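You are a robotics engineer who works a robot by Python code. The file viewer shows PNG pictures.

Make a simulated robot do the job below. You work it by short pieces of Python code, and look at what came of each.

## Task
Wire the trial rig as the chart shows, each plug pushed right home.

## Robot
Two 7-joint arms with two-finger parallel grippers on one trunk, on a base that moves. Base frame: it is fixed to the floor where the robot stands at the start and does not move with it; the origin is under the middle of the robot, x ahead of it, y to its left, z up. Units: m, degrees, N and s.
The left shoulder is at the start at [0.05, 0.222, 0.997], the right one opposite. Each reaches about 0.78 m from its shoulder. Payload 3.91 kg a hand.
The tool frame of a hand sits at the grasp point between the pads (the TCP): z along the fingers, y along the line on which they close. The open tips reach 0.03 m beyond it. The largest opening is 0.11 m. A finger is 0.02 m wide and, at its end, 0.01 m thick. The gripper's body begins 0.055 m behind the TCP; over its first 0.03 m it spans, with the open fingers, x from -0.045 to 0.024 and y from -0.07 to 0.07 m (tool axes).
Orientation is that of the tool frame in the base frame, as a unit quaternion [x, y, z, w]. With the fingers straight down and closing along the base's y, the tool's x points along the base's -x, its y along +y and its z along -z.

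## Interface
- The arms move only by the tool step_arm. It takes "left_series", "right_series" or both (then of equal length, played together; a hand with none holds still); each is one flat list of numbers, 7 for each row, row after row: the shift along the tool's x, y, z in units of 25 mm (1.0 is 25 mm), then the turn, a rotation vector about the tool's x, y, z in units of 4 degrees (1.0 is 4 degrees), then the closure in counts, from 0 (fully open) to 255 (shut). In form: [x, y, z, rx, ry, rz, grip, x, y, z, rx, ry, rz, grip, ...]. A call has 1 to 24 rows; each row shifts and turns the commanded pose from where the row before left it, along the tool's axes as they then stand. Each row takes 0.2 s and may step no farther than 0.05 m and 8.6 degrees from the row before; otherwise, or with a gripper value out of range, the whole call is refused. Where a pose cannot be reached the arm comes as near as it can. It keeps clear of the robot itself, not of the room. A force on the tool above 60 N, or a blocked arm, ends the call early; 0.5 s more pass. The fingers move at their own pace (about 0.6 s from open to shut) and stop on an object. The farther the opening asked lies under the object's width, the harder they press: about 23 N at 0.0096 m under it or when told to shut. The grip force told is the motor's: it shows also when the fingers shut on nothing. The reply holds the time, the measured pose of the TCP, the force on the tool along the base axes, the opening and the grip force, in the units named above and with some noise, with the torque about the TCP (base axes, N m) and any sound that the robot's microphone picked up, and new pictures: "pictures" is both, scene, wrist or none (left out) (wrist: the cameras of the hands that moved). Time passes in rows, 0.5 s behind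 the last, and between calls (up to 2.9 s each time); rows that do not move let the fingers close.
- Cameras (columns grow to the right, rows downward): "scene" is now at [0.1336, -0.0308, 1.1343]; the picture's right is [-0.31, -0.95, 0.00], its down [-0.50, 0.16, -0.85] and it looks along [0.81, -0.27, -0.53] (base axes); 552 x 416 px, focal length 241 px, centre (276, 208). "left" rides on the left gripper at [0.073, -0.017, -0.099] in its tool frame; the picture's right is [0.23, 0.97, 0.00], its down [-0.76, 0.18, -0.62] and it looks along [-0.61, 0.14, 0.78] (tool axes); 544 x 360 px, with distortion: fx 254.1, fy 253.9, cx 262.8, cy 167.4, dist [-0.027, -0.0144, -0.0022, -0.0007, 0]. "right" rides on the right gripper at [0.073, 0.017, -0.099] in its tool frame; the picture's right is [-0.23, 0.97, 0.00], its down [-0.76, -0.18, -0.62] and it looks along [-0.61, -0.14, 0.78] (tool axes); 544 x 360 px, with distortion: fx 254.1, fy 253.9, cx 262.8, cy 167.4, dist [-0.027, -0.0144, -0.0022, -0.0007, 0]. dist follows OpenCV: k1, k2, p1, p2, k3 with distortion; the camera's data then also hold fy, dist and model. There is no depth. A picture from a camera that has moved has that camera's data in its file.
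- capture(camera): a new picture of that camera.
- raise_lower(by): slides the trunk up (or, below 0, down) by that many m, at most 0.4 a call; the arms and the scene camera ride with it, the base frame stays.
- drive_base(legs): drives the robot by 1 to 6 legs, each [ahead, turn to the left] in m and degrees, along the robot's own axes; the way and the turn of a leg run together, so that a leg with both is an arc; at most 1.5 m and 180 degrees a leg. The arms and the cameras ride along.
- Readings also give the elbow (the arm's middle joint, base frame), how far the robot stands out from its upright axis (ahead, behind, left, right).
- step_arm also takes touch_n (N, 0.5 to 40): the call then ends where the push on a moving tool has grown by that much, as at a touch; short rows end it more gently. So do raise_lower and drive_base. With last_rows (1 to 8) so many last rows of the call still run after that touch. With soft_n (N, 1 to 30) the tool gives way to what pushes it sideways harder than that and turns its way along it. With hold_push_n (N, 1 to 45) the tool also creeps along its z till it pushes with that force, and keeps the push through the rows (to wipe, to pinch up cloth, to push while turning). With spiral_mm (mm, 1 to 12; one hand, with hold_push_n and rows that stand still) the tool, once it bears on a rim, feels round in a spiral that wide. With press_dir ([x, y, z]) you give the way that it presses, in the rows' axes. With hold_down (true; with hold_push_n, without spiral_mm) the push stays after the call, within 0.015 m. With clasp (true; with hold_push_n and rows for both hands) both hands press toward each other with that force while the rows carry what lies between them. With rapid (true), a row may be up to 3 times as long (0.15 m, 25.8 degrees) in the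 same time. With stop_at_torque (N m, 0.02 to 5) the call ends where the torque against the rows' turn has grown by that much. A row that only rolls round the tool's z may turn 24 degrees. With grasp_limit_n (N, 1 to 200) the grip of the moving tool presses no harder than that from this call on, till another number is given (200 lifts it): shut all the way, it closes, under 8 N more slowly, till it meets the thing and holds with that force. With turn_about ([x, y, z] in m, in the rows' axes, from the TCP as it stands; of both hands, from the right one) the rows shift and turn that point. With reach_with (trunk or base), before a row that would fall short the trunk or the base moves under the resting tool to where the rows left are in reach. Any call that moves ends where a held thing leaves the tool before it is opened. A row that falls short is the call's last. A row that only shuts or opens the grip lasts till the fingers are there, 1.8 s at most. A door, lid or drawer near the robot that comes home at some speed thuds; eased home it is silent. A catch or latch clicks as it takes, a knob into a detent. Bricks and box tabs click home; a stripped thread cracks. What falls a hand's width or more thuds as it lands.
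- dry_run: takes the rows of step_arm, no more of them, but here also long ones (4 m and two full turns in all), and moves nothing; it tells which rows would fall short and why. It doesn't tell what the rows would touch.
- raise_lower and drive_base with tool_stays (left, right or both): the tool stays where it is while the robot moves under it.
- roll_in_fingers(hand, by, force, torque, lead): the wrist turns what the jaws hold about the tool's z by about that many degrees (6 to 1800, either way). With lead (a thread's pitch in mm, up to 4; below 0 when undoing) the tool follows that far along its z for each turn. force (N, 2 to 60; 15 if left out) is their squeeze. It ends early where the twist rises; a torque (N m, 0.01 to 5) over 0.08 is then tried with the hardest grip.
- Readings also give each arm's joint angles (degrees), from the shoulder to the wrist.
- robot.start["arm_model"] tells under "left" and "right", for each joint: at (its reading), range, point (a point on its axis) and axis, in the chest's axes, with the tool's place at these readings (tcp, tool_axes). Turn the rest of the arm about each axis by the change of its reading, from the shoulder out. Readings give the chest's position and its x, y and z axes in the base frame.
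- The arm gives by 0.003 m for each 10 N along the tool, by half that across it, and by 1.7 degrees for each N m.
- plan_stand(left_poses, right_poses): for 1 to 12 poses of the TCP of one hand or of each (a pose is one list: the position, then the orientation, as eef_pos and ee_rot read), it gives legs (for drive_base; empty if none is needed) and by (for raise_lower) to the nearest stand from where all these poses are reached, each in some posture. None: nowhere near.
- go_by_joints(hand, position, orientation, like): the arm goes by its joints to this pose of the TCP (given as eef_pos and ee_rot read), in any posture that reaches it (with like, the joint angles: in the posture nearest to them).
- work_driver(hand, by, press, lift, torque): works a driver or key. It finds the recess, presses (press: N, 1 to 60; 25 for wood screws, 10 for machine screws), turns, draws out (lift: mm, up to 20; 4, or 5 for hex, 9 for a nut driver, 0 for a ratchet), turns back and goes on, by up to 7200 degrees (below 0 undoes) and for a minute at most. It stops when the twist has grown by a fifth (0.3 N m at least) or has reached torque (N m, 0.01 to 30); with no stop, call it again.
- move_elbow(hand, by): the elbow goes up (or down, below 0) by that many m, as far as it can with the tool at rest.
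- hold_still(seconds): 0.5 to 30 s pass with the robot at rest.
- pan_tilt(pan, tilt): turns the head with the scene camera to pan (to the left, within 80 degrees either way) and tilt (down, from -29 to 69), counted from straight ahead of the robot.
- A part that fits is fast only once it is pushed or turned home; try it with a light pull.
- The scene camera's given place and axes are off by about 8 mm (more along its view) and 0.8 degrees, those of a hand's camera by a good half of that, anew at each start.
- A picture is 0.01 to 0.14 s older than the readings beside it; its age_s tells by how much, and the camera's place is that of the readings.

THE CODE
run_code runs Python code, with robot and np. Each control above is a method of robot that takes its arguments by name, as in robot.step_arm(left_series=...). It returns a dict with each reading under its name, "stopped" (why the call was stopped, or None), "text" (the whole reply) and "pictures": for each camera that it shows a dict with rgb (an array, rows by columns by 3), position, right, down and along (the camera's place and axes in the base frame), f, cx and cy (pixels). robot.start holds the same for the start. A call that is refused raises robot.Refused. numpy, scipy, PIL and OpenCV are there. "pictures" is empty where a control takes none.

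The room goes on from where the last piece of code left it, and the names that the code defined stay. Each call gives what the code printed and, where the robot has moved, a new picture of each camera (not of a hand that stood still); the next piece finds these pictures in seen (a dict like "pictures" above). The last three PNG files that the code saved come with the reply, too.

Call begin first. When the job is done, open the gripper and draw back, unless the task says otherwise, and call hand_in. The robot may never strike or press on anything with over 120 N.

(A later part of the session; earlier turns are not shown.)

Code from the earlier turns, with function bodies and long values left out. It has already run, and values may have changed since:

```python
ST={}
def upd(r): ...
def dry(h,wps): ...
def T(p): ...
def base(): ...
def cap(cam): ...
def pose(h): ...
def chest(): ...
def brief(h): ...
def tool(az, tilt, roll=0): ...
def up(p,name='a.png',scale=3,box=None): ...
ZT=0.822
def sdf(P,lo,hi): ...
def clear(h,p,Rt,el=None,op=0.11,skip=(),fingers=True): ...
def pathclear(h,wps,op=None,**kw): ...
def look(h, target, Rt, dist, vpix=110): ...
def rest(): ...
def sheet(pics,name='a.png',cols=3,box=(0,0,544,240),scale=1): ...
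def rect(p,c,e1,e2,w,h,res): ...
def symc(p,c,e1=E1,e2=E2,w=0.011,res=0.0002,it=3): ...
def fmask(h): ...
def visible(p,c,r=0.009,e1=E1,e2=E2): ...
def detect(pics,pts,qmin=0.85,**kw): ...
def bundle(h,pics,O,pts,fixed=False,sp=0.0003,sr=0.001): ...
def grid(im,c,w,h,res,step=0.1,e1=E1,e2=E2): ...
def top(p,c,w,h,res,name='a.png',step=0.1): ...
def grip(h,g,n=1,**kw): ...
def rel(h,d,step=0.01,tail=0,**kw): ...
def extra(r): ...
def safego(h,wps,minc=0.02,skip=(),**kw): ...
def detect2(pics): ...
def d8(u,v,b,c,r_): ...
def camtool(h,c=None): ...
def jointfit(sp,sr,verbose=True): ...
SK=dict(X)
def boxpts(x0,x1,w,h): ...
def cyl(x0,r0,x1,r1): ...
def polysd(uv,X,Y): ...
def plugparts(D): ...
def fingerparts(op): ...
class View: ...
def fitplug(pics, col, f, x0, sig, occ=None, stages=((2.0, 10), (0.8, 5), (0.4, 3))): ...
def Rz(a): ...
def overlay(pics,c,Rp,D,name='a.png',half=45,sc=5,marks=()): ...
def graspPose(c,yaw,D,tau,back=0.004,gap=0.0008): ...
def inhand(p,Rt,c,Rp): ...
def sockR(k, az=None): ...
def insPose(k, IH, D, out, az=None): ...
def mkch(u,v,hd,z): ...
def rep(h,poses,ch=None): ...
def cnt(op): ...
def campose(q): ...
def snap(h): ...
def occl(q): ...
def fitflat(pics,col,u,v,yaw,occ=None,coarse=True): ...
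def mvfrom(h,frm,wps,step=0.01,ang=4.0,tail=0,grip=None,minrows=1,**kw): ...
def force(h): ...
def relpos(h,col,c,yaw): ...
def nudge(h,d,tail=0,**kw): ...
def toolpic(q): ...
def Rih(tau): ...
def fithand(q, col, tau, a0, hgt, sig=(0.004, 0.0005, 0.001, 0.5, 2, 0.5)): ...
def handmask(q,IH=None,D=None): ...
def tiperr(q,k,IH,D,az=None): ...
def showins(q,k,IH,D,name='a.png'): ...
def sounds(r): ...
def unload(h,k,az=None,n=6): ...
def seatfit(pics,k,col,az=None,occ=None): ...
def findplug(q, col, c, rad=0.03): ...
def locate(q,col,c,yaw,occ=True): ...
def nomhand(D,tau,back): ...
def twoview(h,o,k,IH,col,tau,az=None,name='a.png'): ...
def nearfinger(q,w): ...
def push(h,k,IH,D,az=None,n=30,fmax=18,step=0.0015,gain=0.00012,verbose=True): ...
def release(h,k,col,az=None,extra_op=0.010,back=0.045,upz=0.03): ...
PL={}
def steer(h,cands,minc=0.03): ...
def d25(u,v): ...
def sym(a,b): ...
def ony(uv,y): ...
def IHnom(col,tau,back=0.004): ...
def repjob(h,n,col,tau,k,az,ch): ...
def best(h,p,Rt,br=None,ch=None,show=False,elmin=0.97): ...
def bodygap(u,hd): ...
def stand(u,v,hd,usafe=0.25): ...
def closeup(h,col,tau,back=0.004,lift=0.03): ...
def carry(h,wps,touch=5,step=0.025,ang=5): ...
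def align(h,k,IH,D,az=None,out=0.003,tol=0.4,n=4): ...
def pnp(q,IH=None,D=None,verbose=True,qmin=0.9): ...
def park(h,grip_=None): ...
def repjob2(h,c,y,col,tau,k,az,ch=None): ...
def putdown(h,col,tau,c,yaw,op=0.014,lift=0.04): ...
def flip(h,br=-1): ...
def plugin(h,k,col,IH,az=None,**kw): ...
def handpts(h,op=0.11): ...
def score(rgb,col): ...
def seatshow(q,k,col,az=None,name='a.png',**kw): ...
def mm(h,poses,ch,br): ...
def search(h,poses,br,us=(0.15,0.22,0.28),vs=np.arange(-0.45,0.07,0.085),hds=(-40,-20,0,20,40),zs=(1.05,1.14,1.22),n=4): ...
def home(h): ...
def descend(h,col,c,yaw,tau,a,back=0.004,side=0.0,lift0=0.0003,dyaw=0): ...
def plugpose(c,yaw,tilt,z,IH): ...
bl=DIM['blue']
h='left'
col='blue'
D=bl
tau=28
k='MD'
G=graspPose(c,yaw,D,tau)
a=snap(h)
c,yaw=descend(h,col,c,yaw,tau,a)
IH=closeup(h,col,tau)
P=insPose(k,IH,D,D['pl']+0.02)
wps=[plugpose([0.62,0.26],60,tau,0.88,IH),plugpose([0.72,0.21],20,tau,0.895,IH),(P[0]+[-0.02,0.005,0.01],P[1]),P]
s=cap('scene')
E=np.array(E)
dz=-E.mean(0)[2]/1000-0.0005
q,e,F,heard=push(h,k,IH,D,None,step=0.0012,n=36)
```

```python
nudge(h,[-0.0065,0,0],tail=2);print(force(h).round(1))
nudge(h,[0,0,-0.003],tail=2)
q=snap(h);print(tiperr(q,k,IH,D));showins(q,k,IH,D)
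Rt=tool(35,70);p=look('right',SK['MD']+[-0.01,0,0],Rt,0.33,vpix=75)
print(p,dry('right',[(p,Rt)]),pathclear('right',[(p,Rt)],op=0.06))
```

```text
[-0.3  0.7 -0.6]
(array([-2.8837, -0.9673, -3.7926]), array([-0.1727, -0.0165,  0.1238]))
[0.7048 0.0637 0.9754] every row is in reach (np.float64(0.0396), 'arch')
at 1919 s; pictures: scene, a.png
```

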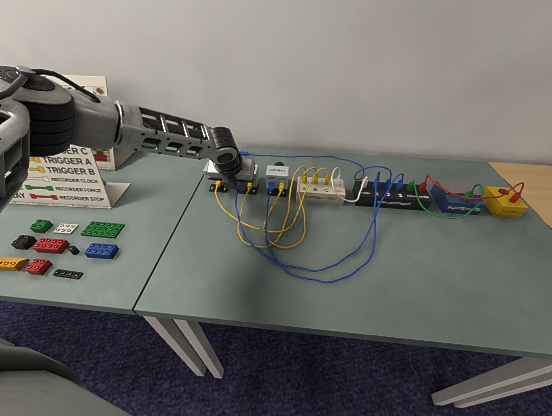

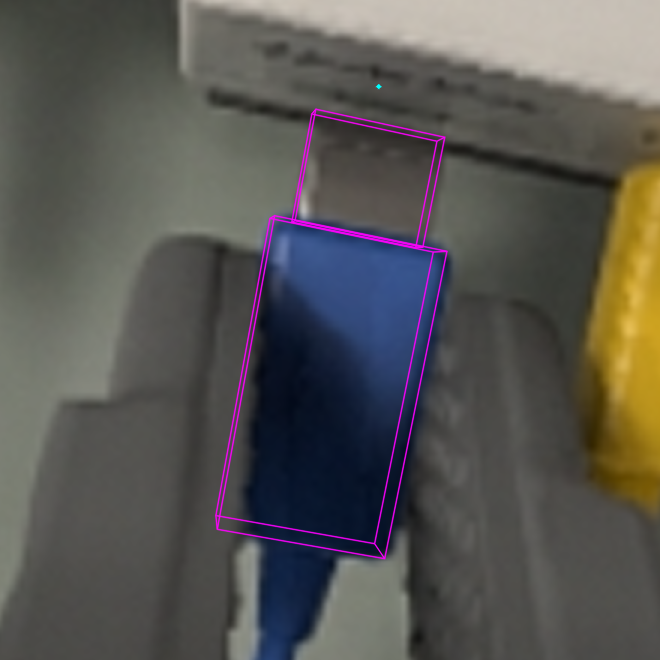

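```python
Rt=tool(28,78);p=look('right',SK['MD']+[-0.01,0,0],Rt,0.36,vpix=85)
grip('right',cnt(0.07),1)
print(p,dry('right',[(p,Rt)]),pathclear('right',[(p,Rt)],op=0.07))
safego('right',[(p,Rt)],fix=0)
IH2,q,w=twoview(h,'right',k,IH,col,tau)
print(tiperr(q,k,IH2,D))
```

```text
[0.6665 0.064  0.9736] every row is in reach (np.float64(0.0691), 'arch')
right t 1923.6 p [0.6681 0.0628 0.9743] z [ 0.864  0.459 -0.206] x [0.183 0.095 0.979] F [ 0.4 -0.3 -0.5] M [0.01 0.01 0.03] open 0.0703 gf 0.1 J [ 64   9 -99  93 -21 -45 -86] elb [ 0.407 -0.292  1.076] stopped None
pnp: no sockets
pnp: no sockets
two-view [0.2 0.  3.3] [ 0.   1.2 -0.1] 0.096
(array([-2.7081, -1.1442, -0.9281]), array([-0.1448,  1.1802, -0.0098]))
at 1924 s; pictures: scene, right, a.png
```

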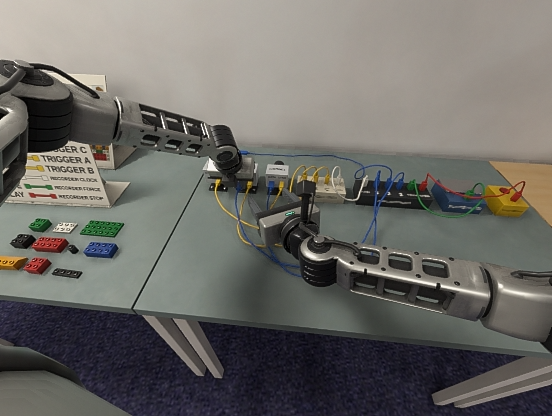

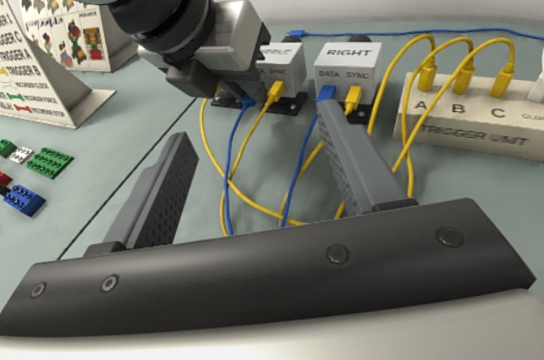

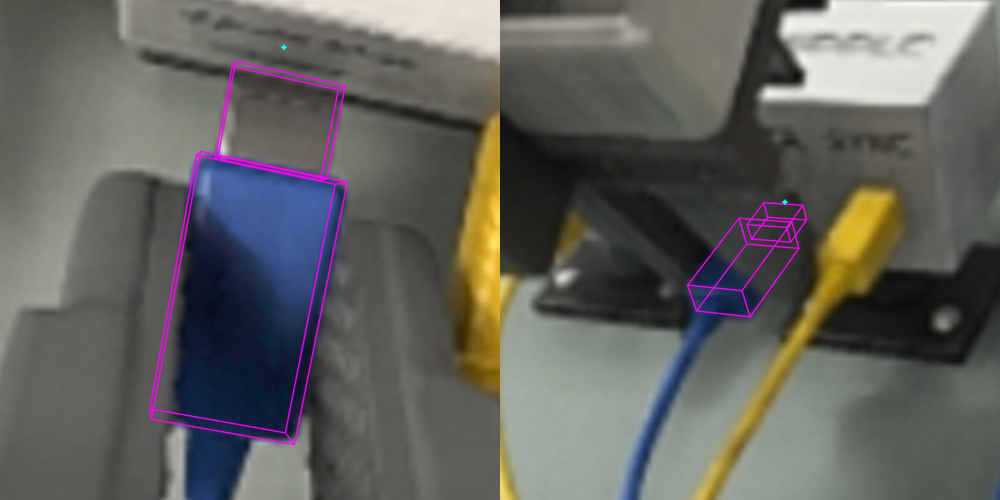

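```python
IH=IH2
nudge(h,[0,0.0012,0.0002],tail=2)
q,e,F,heard=push(h,k,IH,D,None,step=0.0012,n=36);showins(q,k,IH,D)
```

```text
depth:force -1.2:0 -0.2:1 0.1:2 -0.8:3 -0.7:6 0.3:9 BLOCKED | F [-9.4  0.1  0.7] tip [ 0.3 -0.6 -1.3] [] None
at 1929 s; pictures: scene, left, a.png
```

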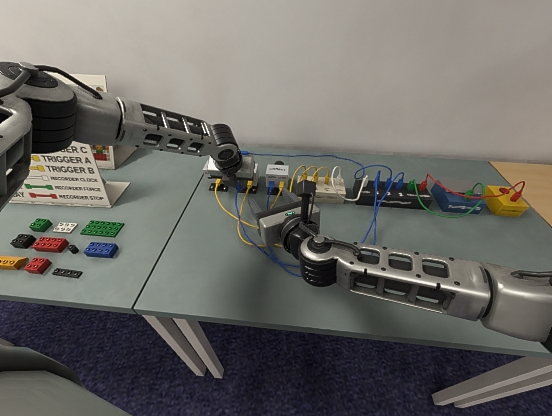

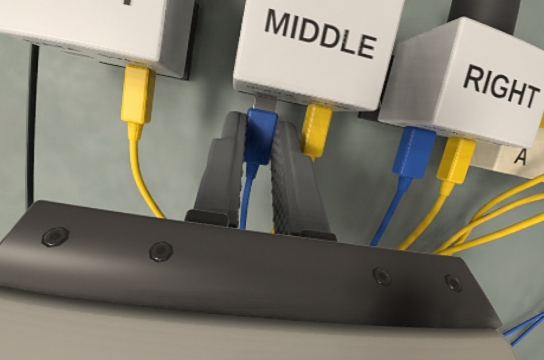

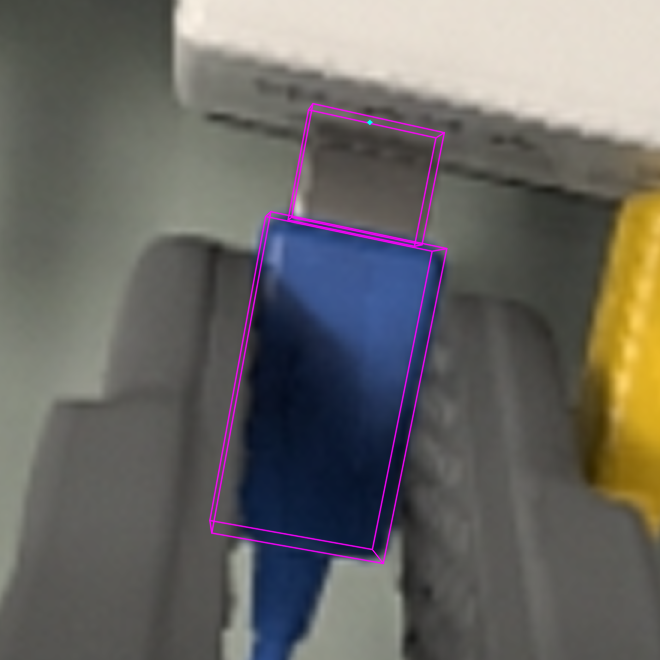

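```python
nudge(h,[-0.0055,0,0],tail=2);print(force(h).round(1))
nudge(h,[0,0.0003,0.0018],tail=2)
q=snap(h);print(tiperr(q,k,IH,D));showins(q,k,IH,D,name='b.png')
q,e,F,heard=push(h,k,IH,D,None,step=0.0012,n=36);showins(q,k,IH,D)
```

```text
[ 2.  -1.1  0.9]
(array([-0.2562,  0.3884,  1.1798]), array([-0.1334,  1.0489,  0.1379]))
depth:force 0.2:1 1.4:2 1.9:4 2.4:7 3.8:6 4.1:8 4.1:8 4.9:9 4.8:12 7.8:9 8.8:9* 8.8:10 9.2:12 9.2:15 9.5:17 9.9:19 | F [-18.9   1.1   2.1] tip [ 9.9 -0.1  1.6] ['heard: snap'] None
at 1941 s; pictures: scene, left, b.png, a.png
```

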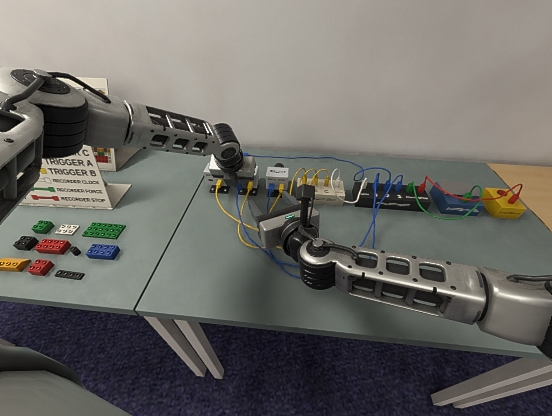

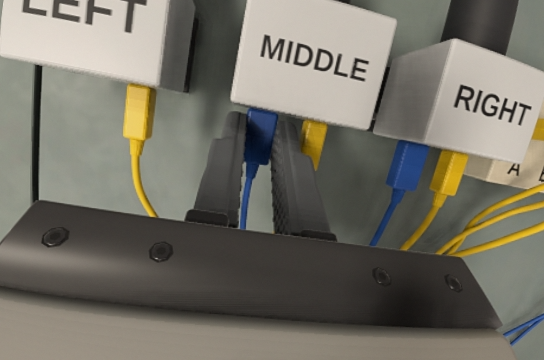

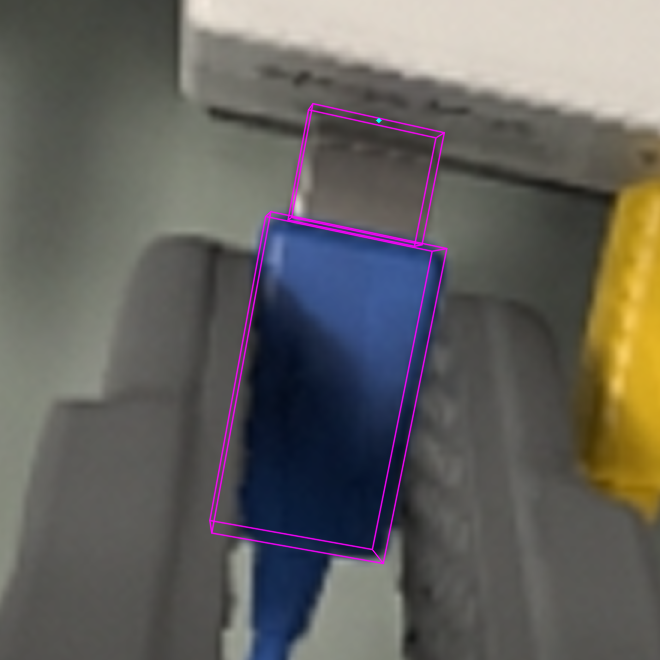

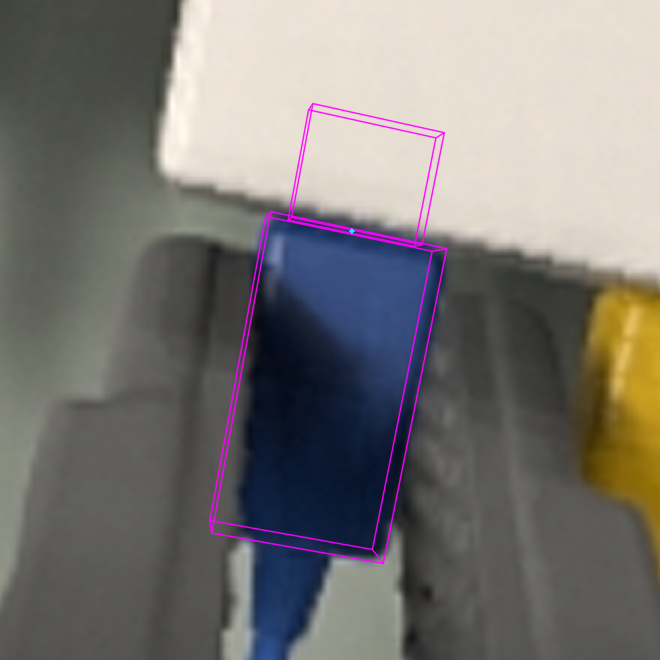

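```python
unload(h,k)
rel('right',[-0.03,-0.03,0.01],step=0.02,quiet=True)
q=release(h,k,'blue',None,extra_op=0.007)
w=snap('right')
overlay([q,w],*seatfit([q],k,'blue',None,occ=[occl(q)]),sc=5)
```

```text
unloaded [-2.7  0.8 -0.3]
unloaded [-2.6  0.2 -0.4]
pnp ['LD'] shift mm [ 1.  -0.1  0.1] res px 0.02
MD gap mm 0.11 [-0.1  1.7] [ 4.8  0.2 -0.1] e 0.096
at 1950 s; pictures: scene, right, left, a.png
```

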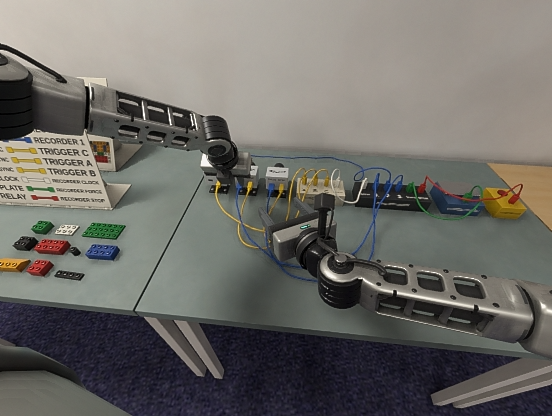

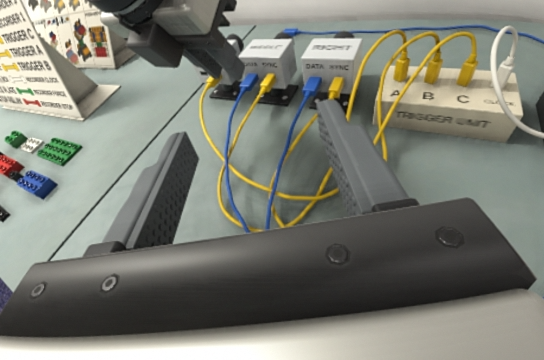

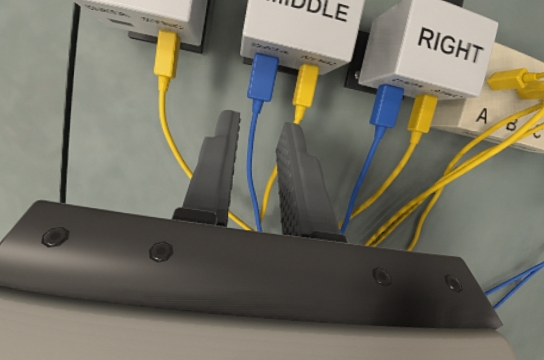

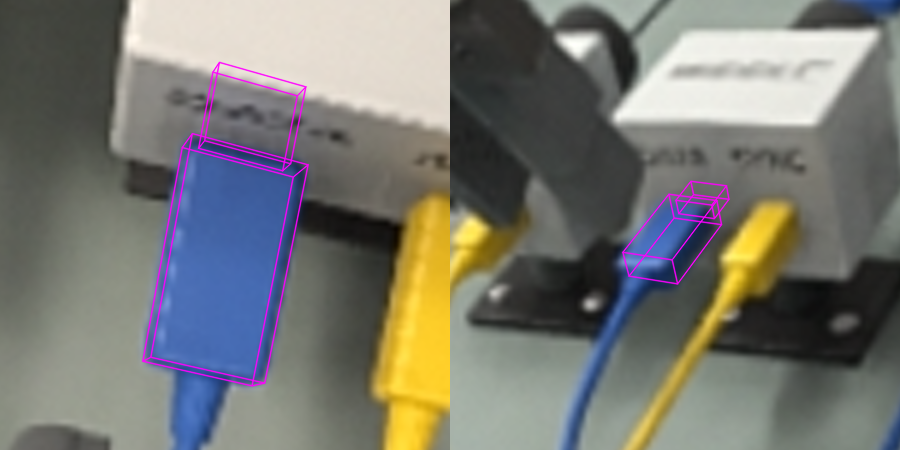

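```python
p0,R0=pose(h);carry(h,[(p0+[-0.03,0.01,0.08],R0)],touch=4)
home('right');brief('right')
Rt=tool(5,55);p=look(h,np.array([1.10,0.23,ZT]),Rt,0.42,vpix=70);print(p)
safego(h,[(p,Rt)],fix=0)
q=snap(h);c,yaw,e=locate(q,'blue',np.array([1.10,0.235,0.826]),89);print(c,yaw,e);up(q,'a.png',2)
PL['blueFarL']=(c,yaw,e)
for tau,dy in((35,-15),(45,-15),(45,-10),(40,-20)):
    G=graspPose(c,yaw+dy,bl,tau);print(tau,dy,clear(h,*G,op=0.03,fingers=False,skip=('table',)))
    for z in(1.06,1.09): rep(h,[('  z%.2f'%z,G)],mkch(0.288,0.05,-60,z))
```

```text
right t 1956.7 p [ 0.5624 -0.3635  1.2534] z [ 0.769 -0.396 -0.501] x [ 0.447 -0.226  0.865] F [0.6 0.2 1.3] M [0.04 0.02 0.02] open 0.0703 gf 0.1 J [ 100   65  -73  126   52  -88 -112] elb [ 0.226 -0.485  1.252] stopped None
[0.8837 0.2221 1.0377]
left t 1957.9 p [0.8827 0.2217 1.0342] z [ 0.818  0.075 -0.571] x [0.569 0.047 0.821] F [-0.5 -0.1  0.5] M [ 0.   -0.02  0.03] open 0.023 gf 0.1 J [ 101   50 -121   85   38  -47  -92] elb [0.529 0.389 1.249] stopped None
[1.1004 0.2173 0.826 ] 88.54093517193843 0.09734288420473423
35 -15 (np.float64(0.0001), 'wall')
  z1.06:   [  94   77 -113   41 -110   84  101] m31 elz1.06 d0.563  [  94   77 -113   41   70  -84  -79] m31 elz1.06 d0.563
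  z1.09:   [  80   76 -100   38 -111   81  101] m34 elz1.07 d0.567  [  80   76 -100   38   69  -81  -79] m34 elz1.07 d0.567
45 -15 (np.float64(0.0037), 'wall')
  z1.06:   [  86   75 -106   43 -120   87  107] m28 elz1.05 d0.559  [  86   75 -106   43   60  -87  -73] m28 elz1.05 d0.559
  z1.09:   [  81   73 -108   40 -116   82  108] m33 elz1.07 d0.564  [  81   73 -108   40   64  -82  -72] m33 elz1.07 d0.564
45 -10 (np.float64(-0.0007), 'wall')
  z1.06:   [  88   70 -113   34 -113   86  107] m29 elz1.05 d0.572  [  88   70 -113   34   67  -86  -73] m29 elz1.05 d0.572
  z1.09:   [  66   68  -76   29 -131   87  104] m27 elz1.04 d0.577  [ 66  68 -76  29  49 -87 -76] m27 elz1.04 d0.577
40 -20 (np.float64(0.0062), 'wall')
  z1.06:   [  96   80 -115   49 -116   83  103] m32 elz1.06 d0.549  [  96   80 -115   49   64  -83  -77] m32 elz1.06 d0.549
  z1.09:   [  79   79  -99   47 -118   81  104] m34 elz1.07 d0.554  [ 79  79 -99  47  62 -81 -76] m34 elz1.07 d0.554
at 1958 s; pictures: scene, right, left, a.png
```

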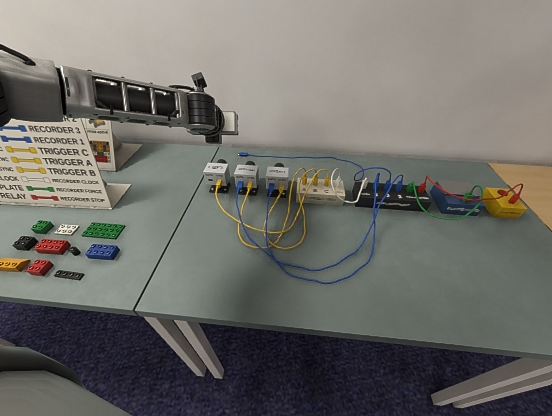

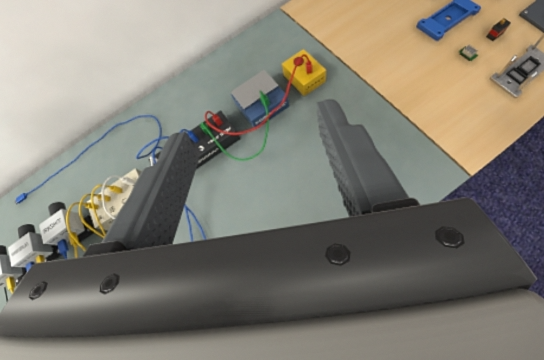

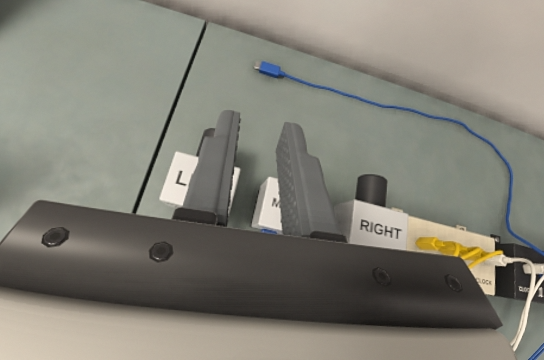

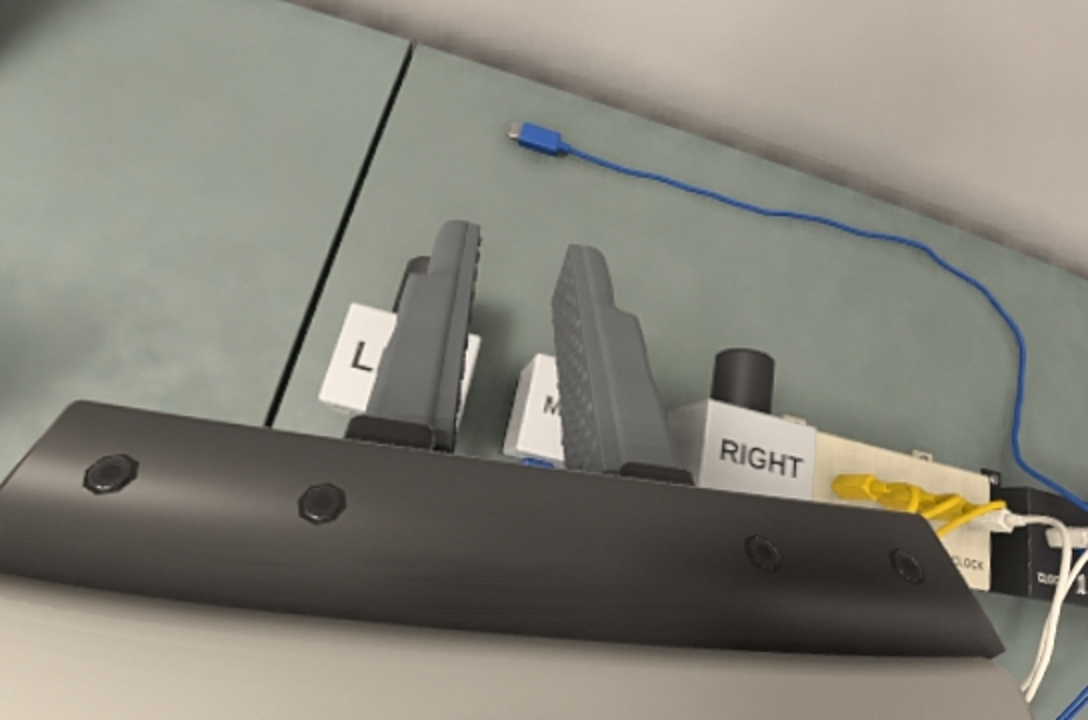

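```python
home('left')
stand(0.285,0.04,-60)
r=upd(robot.raise_lower(by=float(1.09-chest()[0][2])));print(r['stopped'],chest()[0])
r=upd(robot.pan_tilt(pan=62,tilt=35))
tau=40;dy=-21;grip(h,cnt(0.034),1)
G=graspPose(c,yaw+dy,bl,tau)
wps=[([0.98,0.15,1.07],tool(45,45)),(G[0]+[-0.015,0,0.06],G[1])]
print(dry(h,wps+[G]),pathclear(h,wps));rep(h,[('G',G)]);brief(h)
```

```text
last leg 0.074 took 1.3
stand [  0.283   0.039 -62.   ] chest [0.287 0.036 1.22 ] []
None [0.2857 0.0373 1.0908]
every row is in reach (np.float64(0.0221), 'wall')
G:   [  71   84  -91   48 -119   79  103] m36 elz1.07 d0.551  [ 71  84 -91  48  61 -79 -77] m36 elz1.07 d0.551
left t 1973.4 p [ 0.7573 -0.2557  1.1196] z [ 0.548 -0.667 -0.504] x [ 0.319 -0.39   0.864] F [ 0.2  0.5 -0.3] M [-0.05  0.   -0.02] open 0.0339 gf 0.0 J [ 133   66 -110  127   58  -76 -104] elb [0.787 0.125 1.181] stopped None
at 1973 s; pictures: scene, right, left
```

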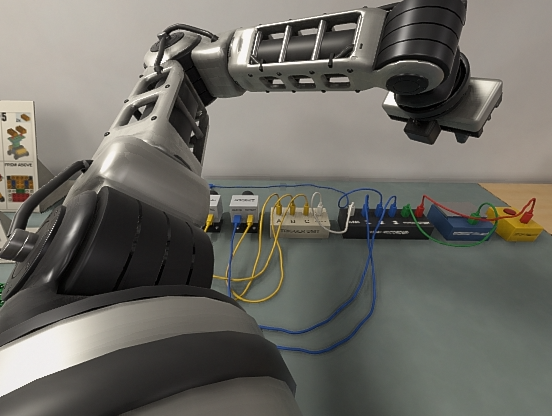

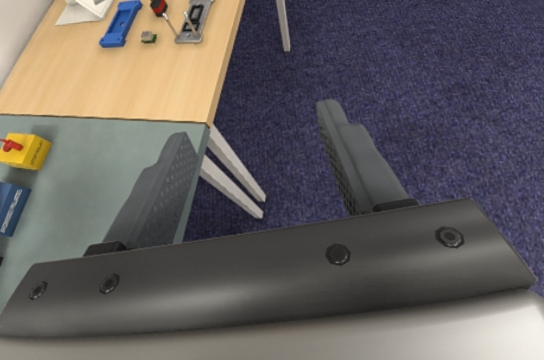

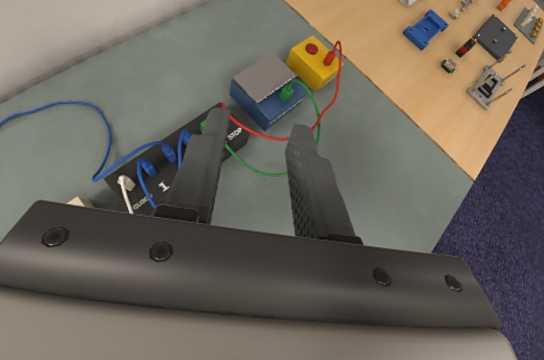

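```python
safego(h,[([0.90,-0.02,1.10],tool(10,50))]+wps,fix=0,touch_n=6)
q=snap(h);c,yaw,e=locate(q,col,c,yaw);print(c,yaw,e);overlay([q],c,Rz(yaw),D)
print(clear(h,*pose(h),el=T(ST[h+'_elbow']),op=0.034,skip=('wall','table')))
```

```text
DRY: left hand would fall short: row 4, 5, 6, 7, 8 (row 4: joint 1, 6 at its end (1 is at the shoulder); short by 0.019 m and 4.0 degrees; another posture of the arm reaches the last pose; with reach_with the robot looks for a place from which the rows are in reach)
Traceback (most recent call last):
  File "code203", line 2, in <module>
    safego(h,[([0.90,-0.02,1.10],tool(10,50))]+wps,fix=0,touch_n=6)
    ~~~~~~^^^^^^^^^^^^^^^^^^^^^^^^^^^^^^^^^^^^^^^^^^^^^^^^^^^^^^^^^
  File "code37", line 6, in safego
    return go(h,wps,**kw)
  File "code17", line 11, in go
    print('DRY:',t);raise RuntimeError('not in reach')
                    ^^^^^^^^^^^^^^^^^^^^^^^^^^^^^^^^^^
RuntimeError: not in reach
at 1973 s; pictures: scene
```

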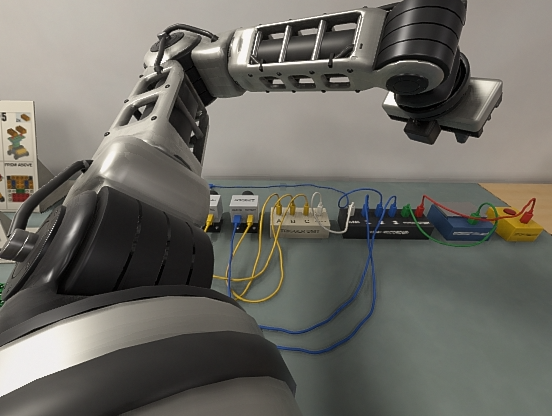

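```python
safego(h,wps[:1],fix=0,touch_n=6)
print(dry(h,wps[1:]+[G]))
safego(h,wps[1:],fix=0,touch_n=6)
q=snap(h);c,yaw,e=locate(q,col,c,yaw);print(c,yaw,e);overlay([q],c,Rz(yaw),D)
print(clear(h,*pose(h),el=T(ST[h+'_elbow']),op=0.034,skip=('wall','table')))
```

```text
left t 1992.4 p [0.9774 0.1511 1.0676] z [ 0.503  0.499 -0.705] x [0.497 0.5   0.709] F [-0.3 -1.1  0.2] M [ 0.01  0.02 -0.01] open 0.0339 gf 0.1 J [  94  105  -73  104   45 -116  -93] elb [0.736 0.284 1.103] stopped None
every row is in reach
left t 2000.6 p [1.0822 0.2021 0.9102] z [ 0.241  0.595 -0.766] x [0.297 0.706 0.643] F [-1.  -0.3 -0.3] M [0.01 0.   0.02] open 0.0339 gf 0.0 J [ 80  89 -90  57  56 -88 -79] elb [0.781 0.213 1.097] stopped None
[1.1019 0.2152 0.826 ] 88.99738647976143 0.11315679800069893
(np.float64(0.0642), 'lens1')
at 2001 s; pictures: scene, left, a.png
```

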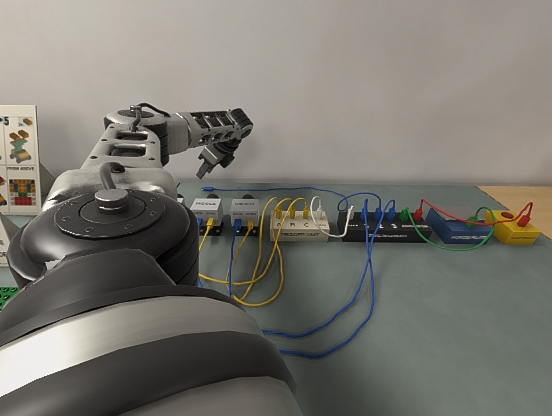

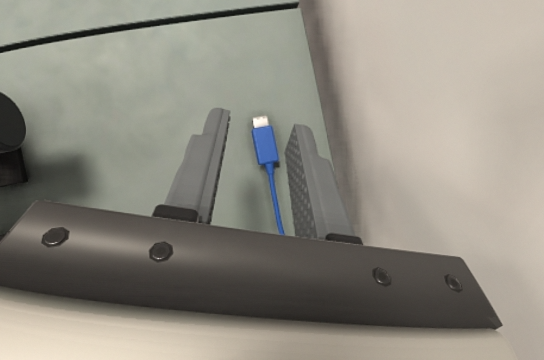

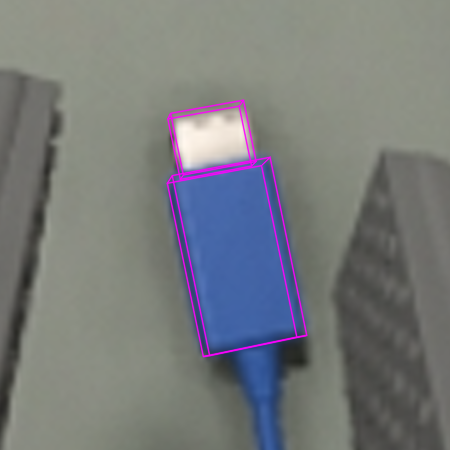

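```python
bk=0.0035;G=graspPose(c,yaw+dy,D,tau,bk);print(clear(h,*G,op=0.034,fingers=False,skip=('table',)))
carry(h,[(G[0]+[0,0,0.033],G[1])],touch=3);brief(h)
a=snap(h);c,yaw,e=locate(a,col,c,yaw);print(c,yaw,e)
c,yaw=descend(h,col,c,yaw,tau,a,back=bk,dyaw=dy)
IH=closeup(h,col,tau,back=bk);brief(h)
```

```text
(np.float64(0.0049), 'wall')
left t 2002.5 p [1.0952 0.2    0.8816] z [ 0.244  0.595 -0.766] x [0.284 0.711 0.643] F [ 0.5 -0.5  0.7] M [-0.    0.03 -0.01] open 0.0339 gf 0.1 J [ 76  84 -92  49  59 -82 -78] elb [0.789 0.191 1.089] stopped None
[1.1017 0.2151 0.826 ] 88.9954835750569 0.12353547245164848
touch True plug [1.1011 0.2153 0.826 ] 89.1 0.13 off mm [ 1.4 -0.5 -0.7] [ 0.3 -0.4  0.1]
open 0.016 gf 23.3
None []
in hand [ 0.0156 -0.0003 -0.0246  0.0258  0.1948 -0.6379] nom 0.0142 -0.0258 e 0.102 open 0.016
left t 2012.9 p [1.0969 0.2028 0.8799] z [ 0.244  0.597 -0.764] x [0.284 0.71  0.645] F [-0.   0.2  0. ] M [-0.01  0.02  0.  ] open 0.016 gf 23.2 J [ 74  84 -91  49  59 -82 -79] elb [0.786 0.194 1.088] stopped None
at 2013 s; pictures: scene, left, a.png
```

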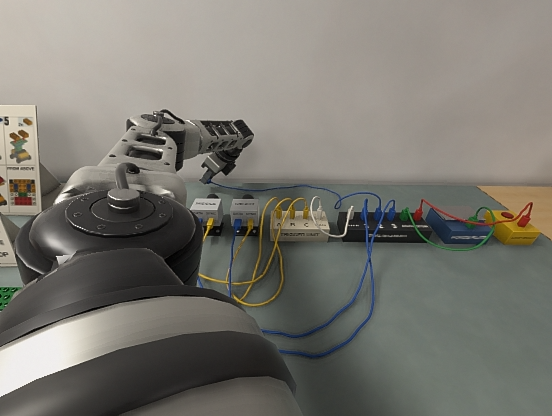

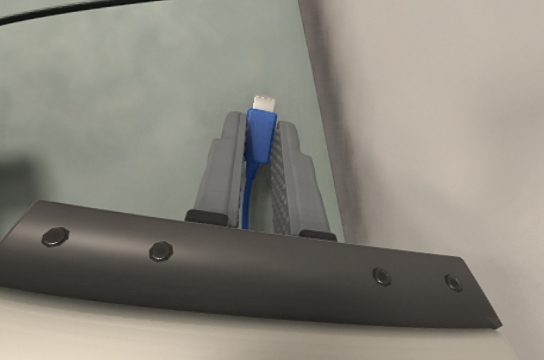

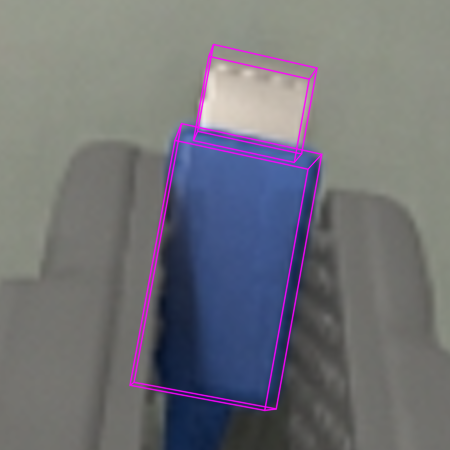

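```python
IH=(Rih(tau).apply([0.0156,-0.0001,-0.0245]),Rih(tau))
p0,R0=pose(h)
carry(h,[(p0+[-0.03,-0.005,0.03],R0),([1.02,0.14,1.02],tool(35,45))],touch=4)
r=upd(robot.raise_lower(by=0.145));print(r['stopped']);brief(h)
for tgt,Rt in [([0.95,-0.08,1.48],tool(-20,80)),([0.95,-0.08,1.52],tool(-30,85)),([0.93,-0.12,1.50],tool(-35,80))]:
    w=[([1.0,0.02,1.32],tool(0,65)),(tgt,Rt)];print(np.linalg.norm(np.array(tgt)-[0.889,-0.2655,0.93]),dry(h,w),pathclear(h,w))
```

```text
None
left t 2022.5 p [1.0201 0.1378 1.1587] z [ 0.574  0.407 -0.711] x [0.584 0.405 0.703] F [-0.5  0.6  0. ] M [0.03 0.02 0.01] open 0.016 gf 22.9 J [ 82 106 -74  99  48 -96 -95] elb [0.735 0.284 1.252] stopped None
0.5836362308835872 every row is in reach (np.float64(0.0979), 'wall')
0.6214750598374805 every row is in reach (np.float64(0.0979), 'wall')
0.5897043750897563 every row is in reach (np.float64(0.0979), 'wall')
at 2022 s; pictures: scene, right, left
```

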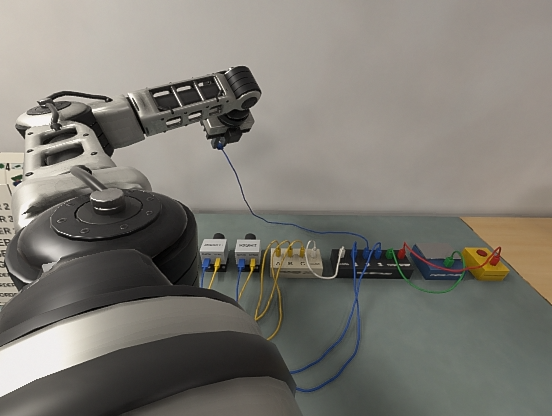

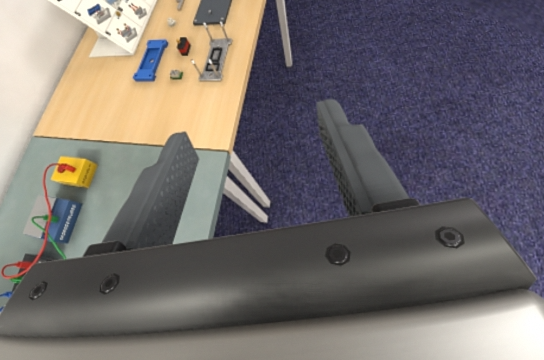

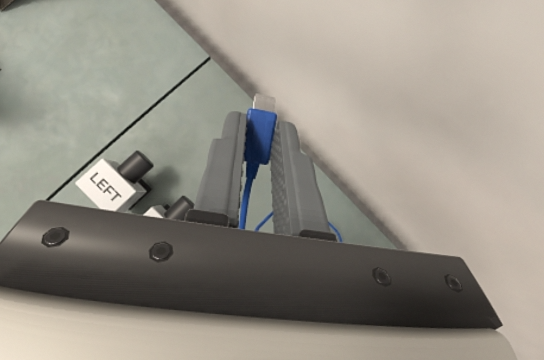

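```python
w=[([1.0,0.02,1.34],tool(0,65)),([0.95,-0.09,1.56],tool(-25,88))];print(dry(h,w))
carry(h,w,touch=3);brief(h)
r=upd(robot.pan_tilt(pan=55,tilt=15));s=cap('scene');up(s,'a.png',2)
```

```text
every row is in reach
left t 2041.6 p [ 0.9487 -0.0906  1.5614] z [ 0.905 -0.424 -0.029] x [ 0.024 -0.017  1.   ] F [ 0.4 -0.6 -0.2] M [-0.01 -0.01  0.  ] open 0.016 gf 22.5 J [ 113   65  -46   92   32  -88 -154] elb [0.799 0.111 1.306] stopped None
at 2043 s; pictures: scene, left, a.png
```

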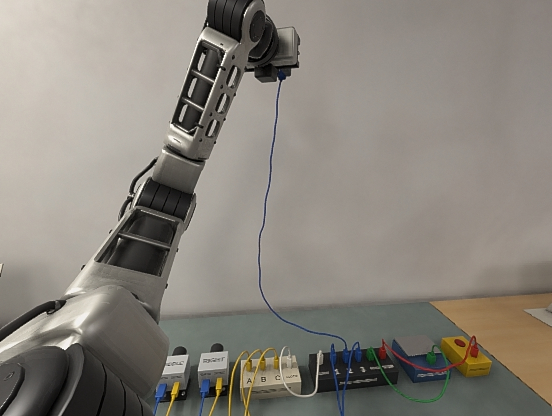

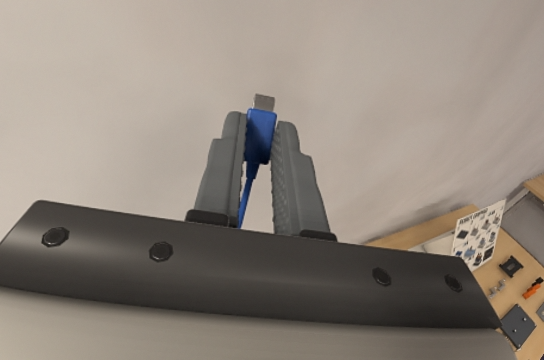

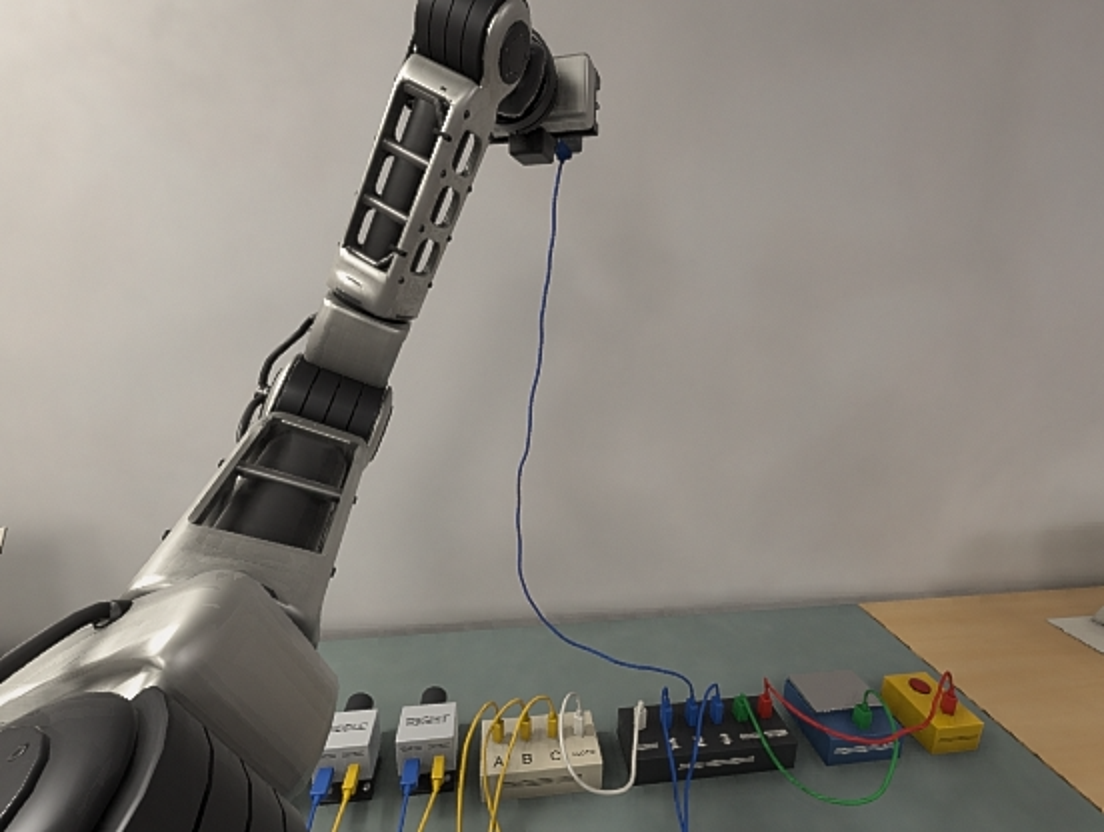

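```python
for w in ([([0.80,-0.22,1.52],tool(-50,90)),([0.68,-0.26,1.42],tool(-60,85)),([0.68,-0.16,1.25],tool(-50,60))],
          [([0.80,-0.2,1.53],tool(-45,95)),([0.70,-0.22,1.45],tool(-55,90)),([0.69,-0.14,1.22],tool(-45,55))]):
    print(dry(h,w),pathclear(h,w),[np.linalg.norm(np.array(t)-[0.889,-0.2655,0.93]).round(2) for t,_ in w])
```

```text
left hand would fall short: row 7 (row 7: joint 4 at its end (1 is at the shoulder); short by 0.076 m and 10.0 degrees; the last pose is in reach with the trunk moved by -0.1 m; with reach_with the robot looks for a place from which the rows are in reach) (np.float64(0.1847), 'wall') [np.float64(0.6), np.float64(0.53), np.float64(0.4)]
left hand would fall short: row 6, 7 (row 6: joint 4 at its end (1 is at the shoulder); short by 0.047 m and 7.0 degrees; the last pose is in reach with the trunk moved by -0.1 m; with reach_with the robot looks for a place from which the rows are in reach) (np.float64(0.1848), 'wall') [np.float64(0.61), np.float64(0.56), np.float64(0.37)]
at 2043 s; pictures: scene
```

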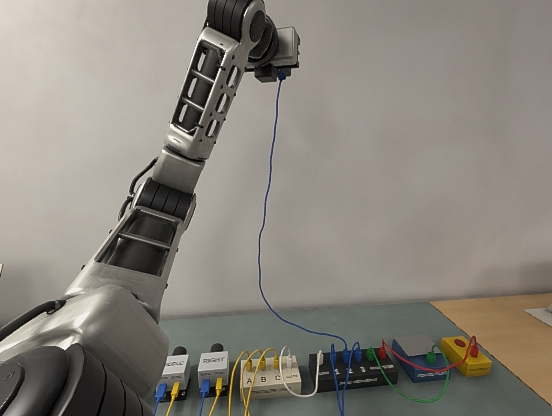

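```python
w=[([0.80,-0.2,1.55],tool(-45,92)),([0.72,-0.2,1.50],tool(-50,88))];print(dry(h,w))
carry(h,w,touch=3);brief(h)
r=upd(robot.drive_base(legs=[[0,35],[-0.11,0]],tool_stays='left'));print(r['stopped'],sounds(r),base());brief(h)
r=upd(robot.pan_tilt(pan=20,tilt=30));s=cap('scene');up(s,'a.png',2)
```

```text
every row is in reach
left t 2054.6 p [ 0.7189 -0.202   1.4999] z [ 0.642 -0.766 -0.038] x [ 0.025 -0.028  0.999] F [ 0.1  0.9 -0.6] M [ 0.   -0.04  0.04] open 0.016 gf 22.6 J [ 108   52  -43  122   43 -104 -130] elb [0.788 0.039 1.312] stopped None
None [] [  0.1845   0.0906 -28.4   ]
left t 2062.5 p [ 0.7184 -0.1988  1.5006] z [ 0.645 -0.763 -0.037] x [ 0.028 -0.025  0.999] F [-0.9  1.1 -0.5] M [0.02 0.03 0.01] open 0.016 gf 22.7 J [ 104   12  -56   75   37  -60 -138] elb [0.606 0.168 1.32 ] stopped None
at 2064 s; pictures: scene, right, left, a.png
```

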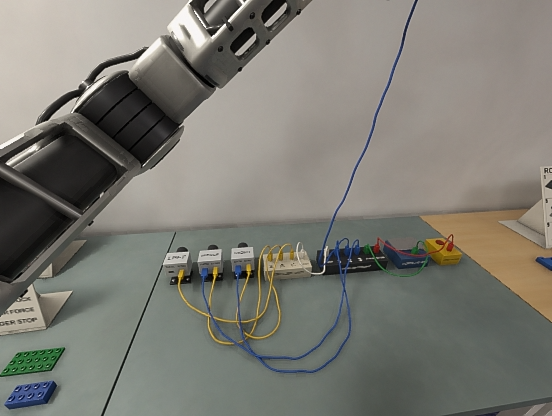

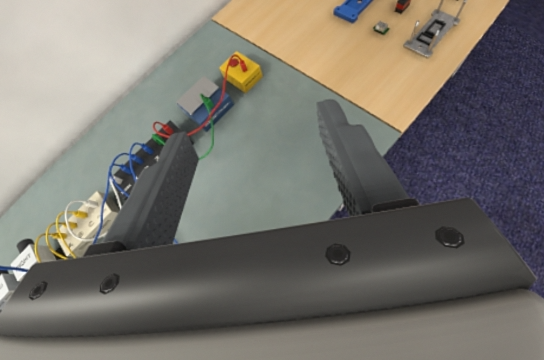

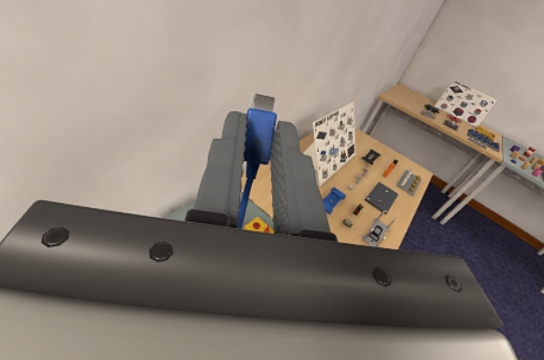

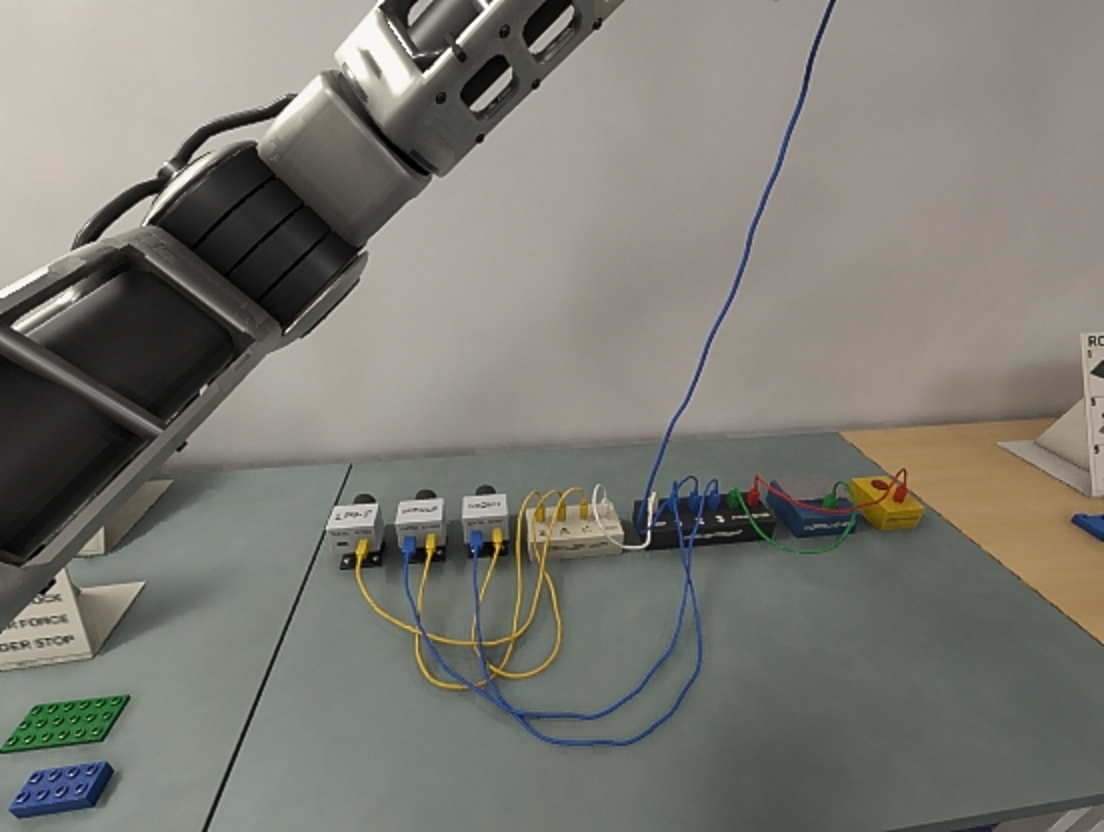

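```python
k='LD';P=insPose(k,IH,D,D['pl']+0.02)
wps=[([0.69,-0.08,1.28],tool(-35,65)),([0.68,0.10,1.06],tool(-15,45)),([0.74,0.25,0.94],P[1]),(P[0]+[-0.02,0.003,0.008],P[1]),P]
print(dry(h,wps+[insPose(k,IH,D,-0.005)]),pathclear(h,wps))
carry(h,wps,touch=3);brief(h)
q=align(h,k,IH,D,None,n=3);showins(q,k,IH,D)
```

```text
every row is in reach (np.float64(0.0301), 'cams')
left t 2097.8 p [0.81   0.2734 0.8971] z [ 0.641 -0.014 -0.768] x [ 0.768 -0.011  0.641] F [ 0.3  0.  -0.5] M [-0.01  0.02 -0.03] open 0.016 gf 23.0 J [ 44  75 -74 101  27 -48 -98] elb [0.53  0.479 1.176] stopped None
pnp: no sockets
align [[-18.2, -0.5, -0.2], [-4.2, 0.4, 0.6], [-3.7, 0.1, -0.6], [-3.9, -0.8, -0.8]] [ 0.3 -0.3  0.2] F [ 0.7 -0.4  0.2]
at 2100 s; pictures: scene, left, a.png
```

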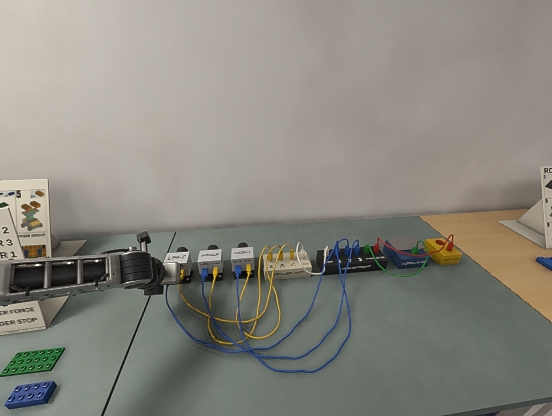

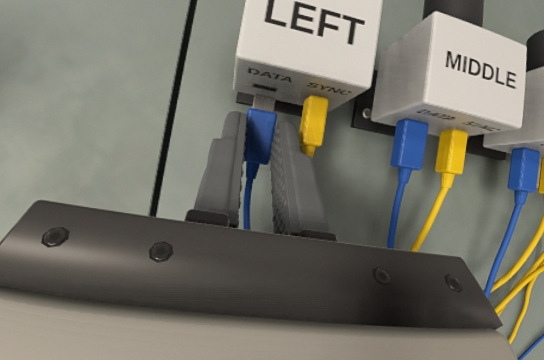

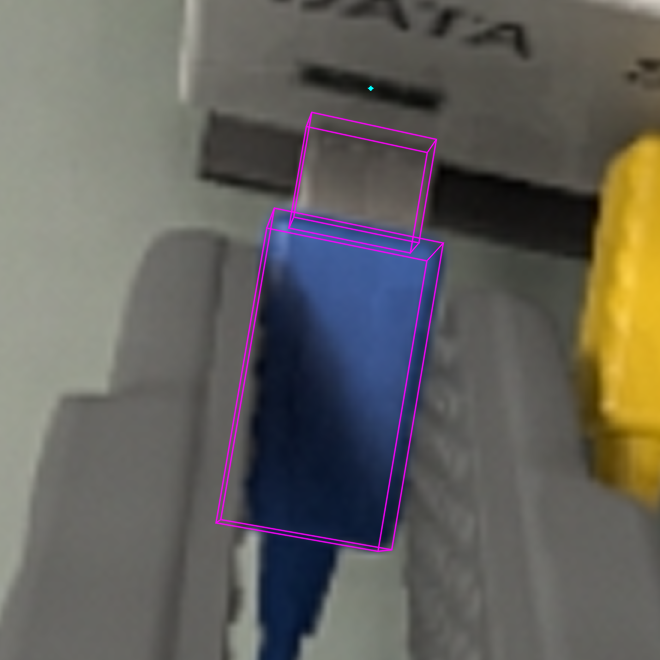

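```python
nudge(h,[0,0.0008,0.0002],tail=2)
q,e,F,heard=push(h,k,IH,D,None,step=0.0012,n=36);showins(q,k,IH,D)
```

```text
depth:force -4.2:-0 -2.6:0 -2.0:-1 -1.6:1 0.4:1 0.7:2 1.2:4 1.7:5 2.2:6 2.8:7 3.7:10 4.0:10 4.6:11 3.9:13 8.2:9* 8.4:11 8.5:15 8.0:16 7.8:17 8.4:20 | F [-19.8   1.1   1.3] tip [ 8.4 -0.1  0.8] ['heard: snap'] None
at 2116 s; pictures: scene, left, a.png
```

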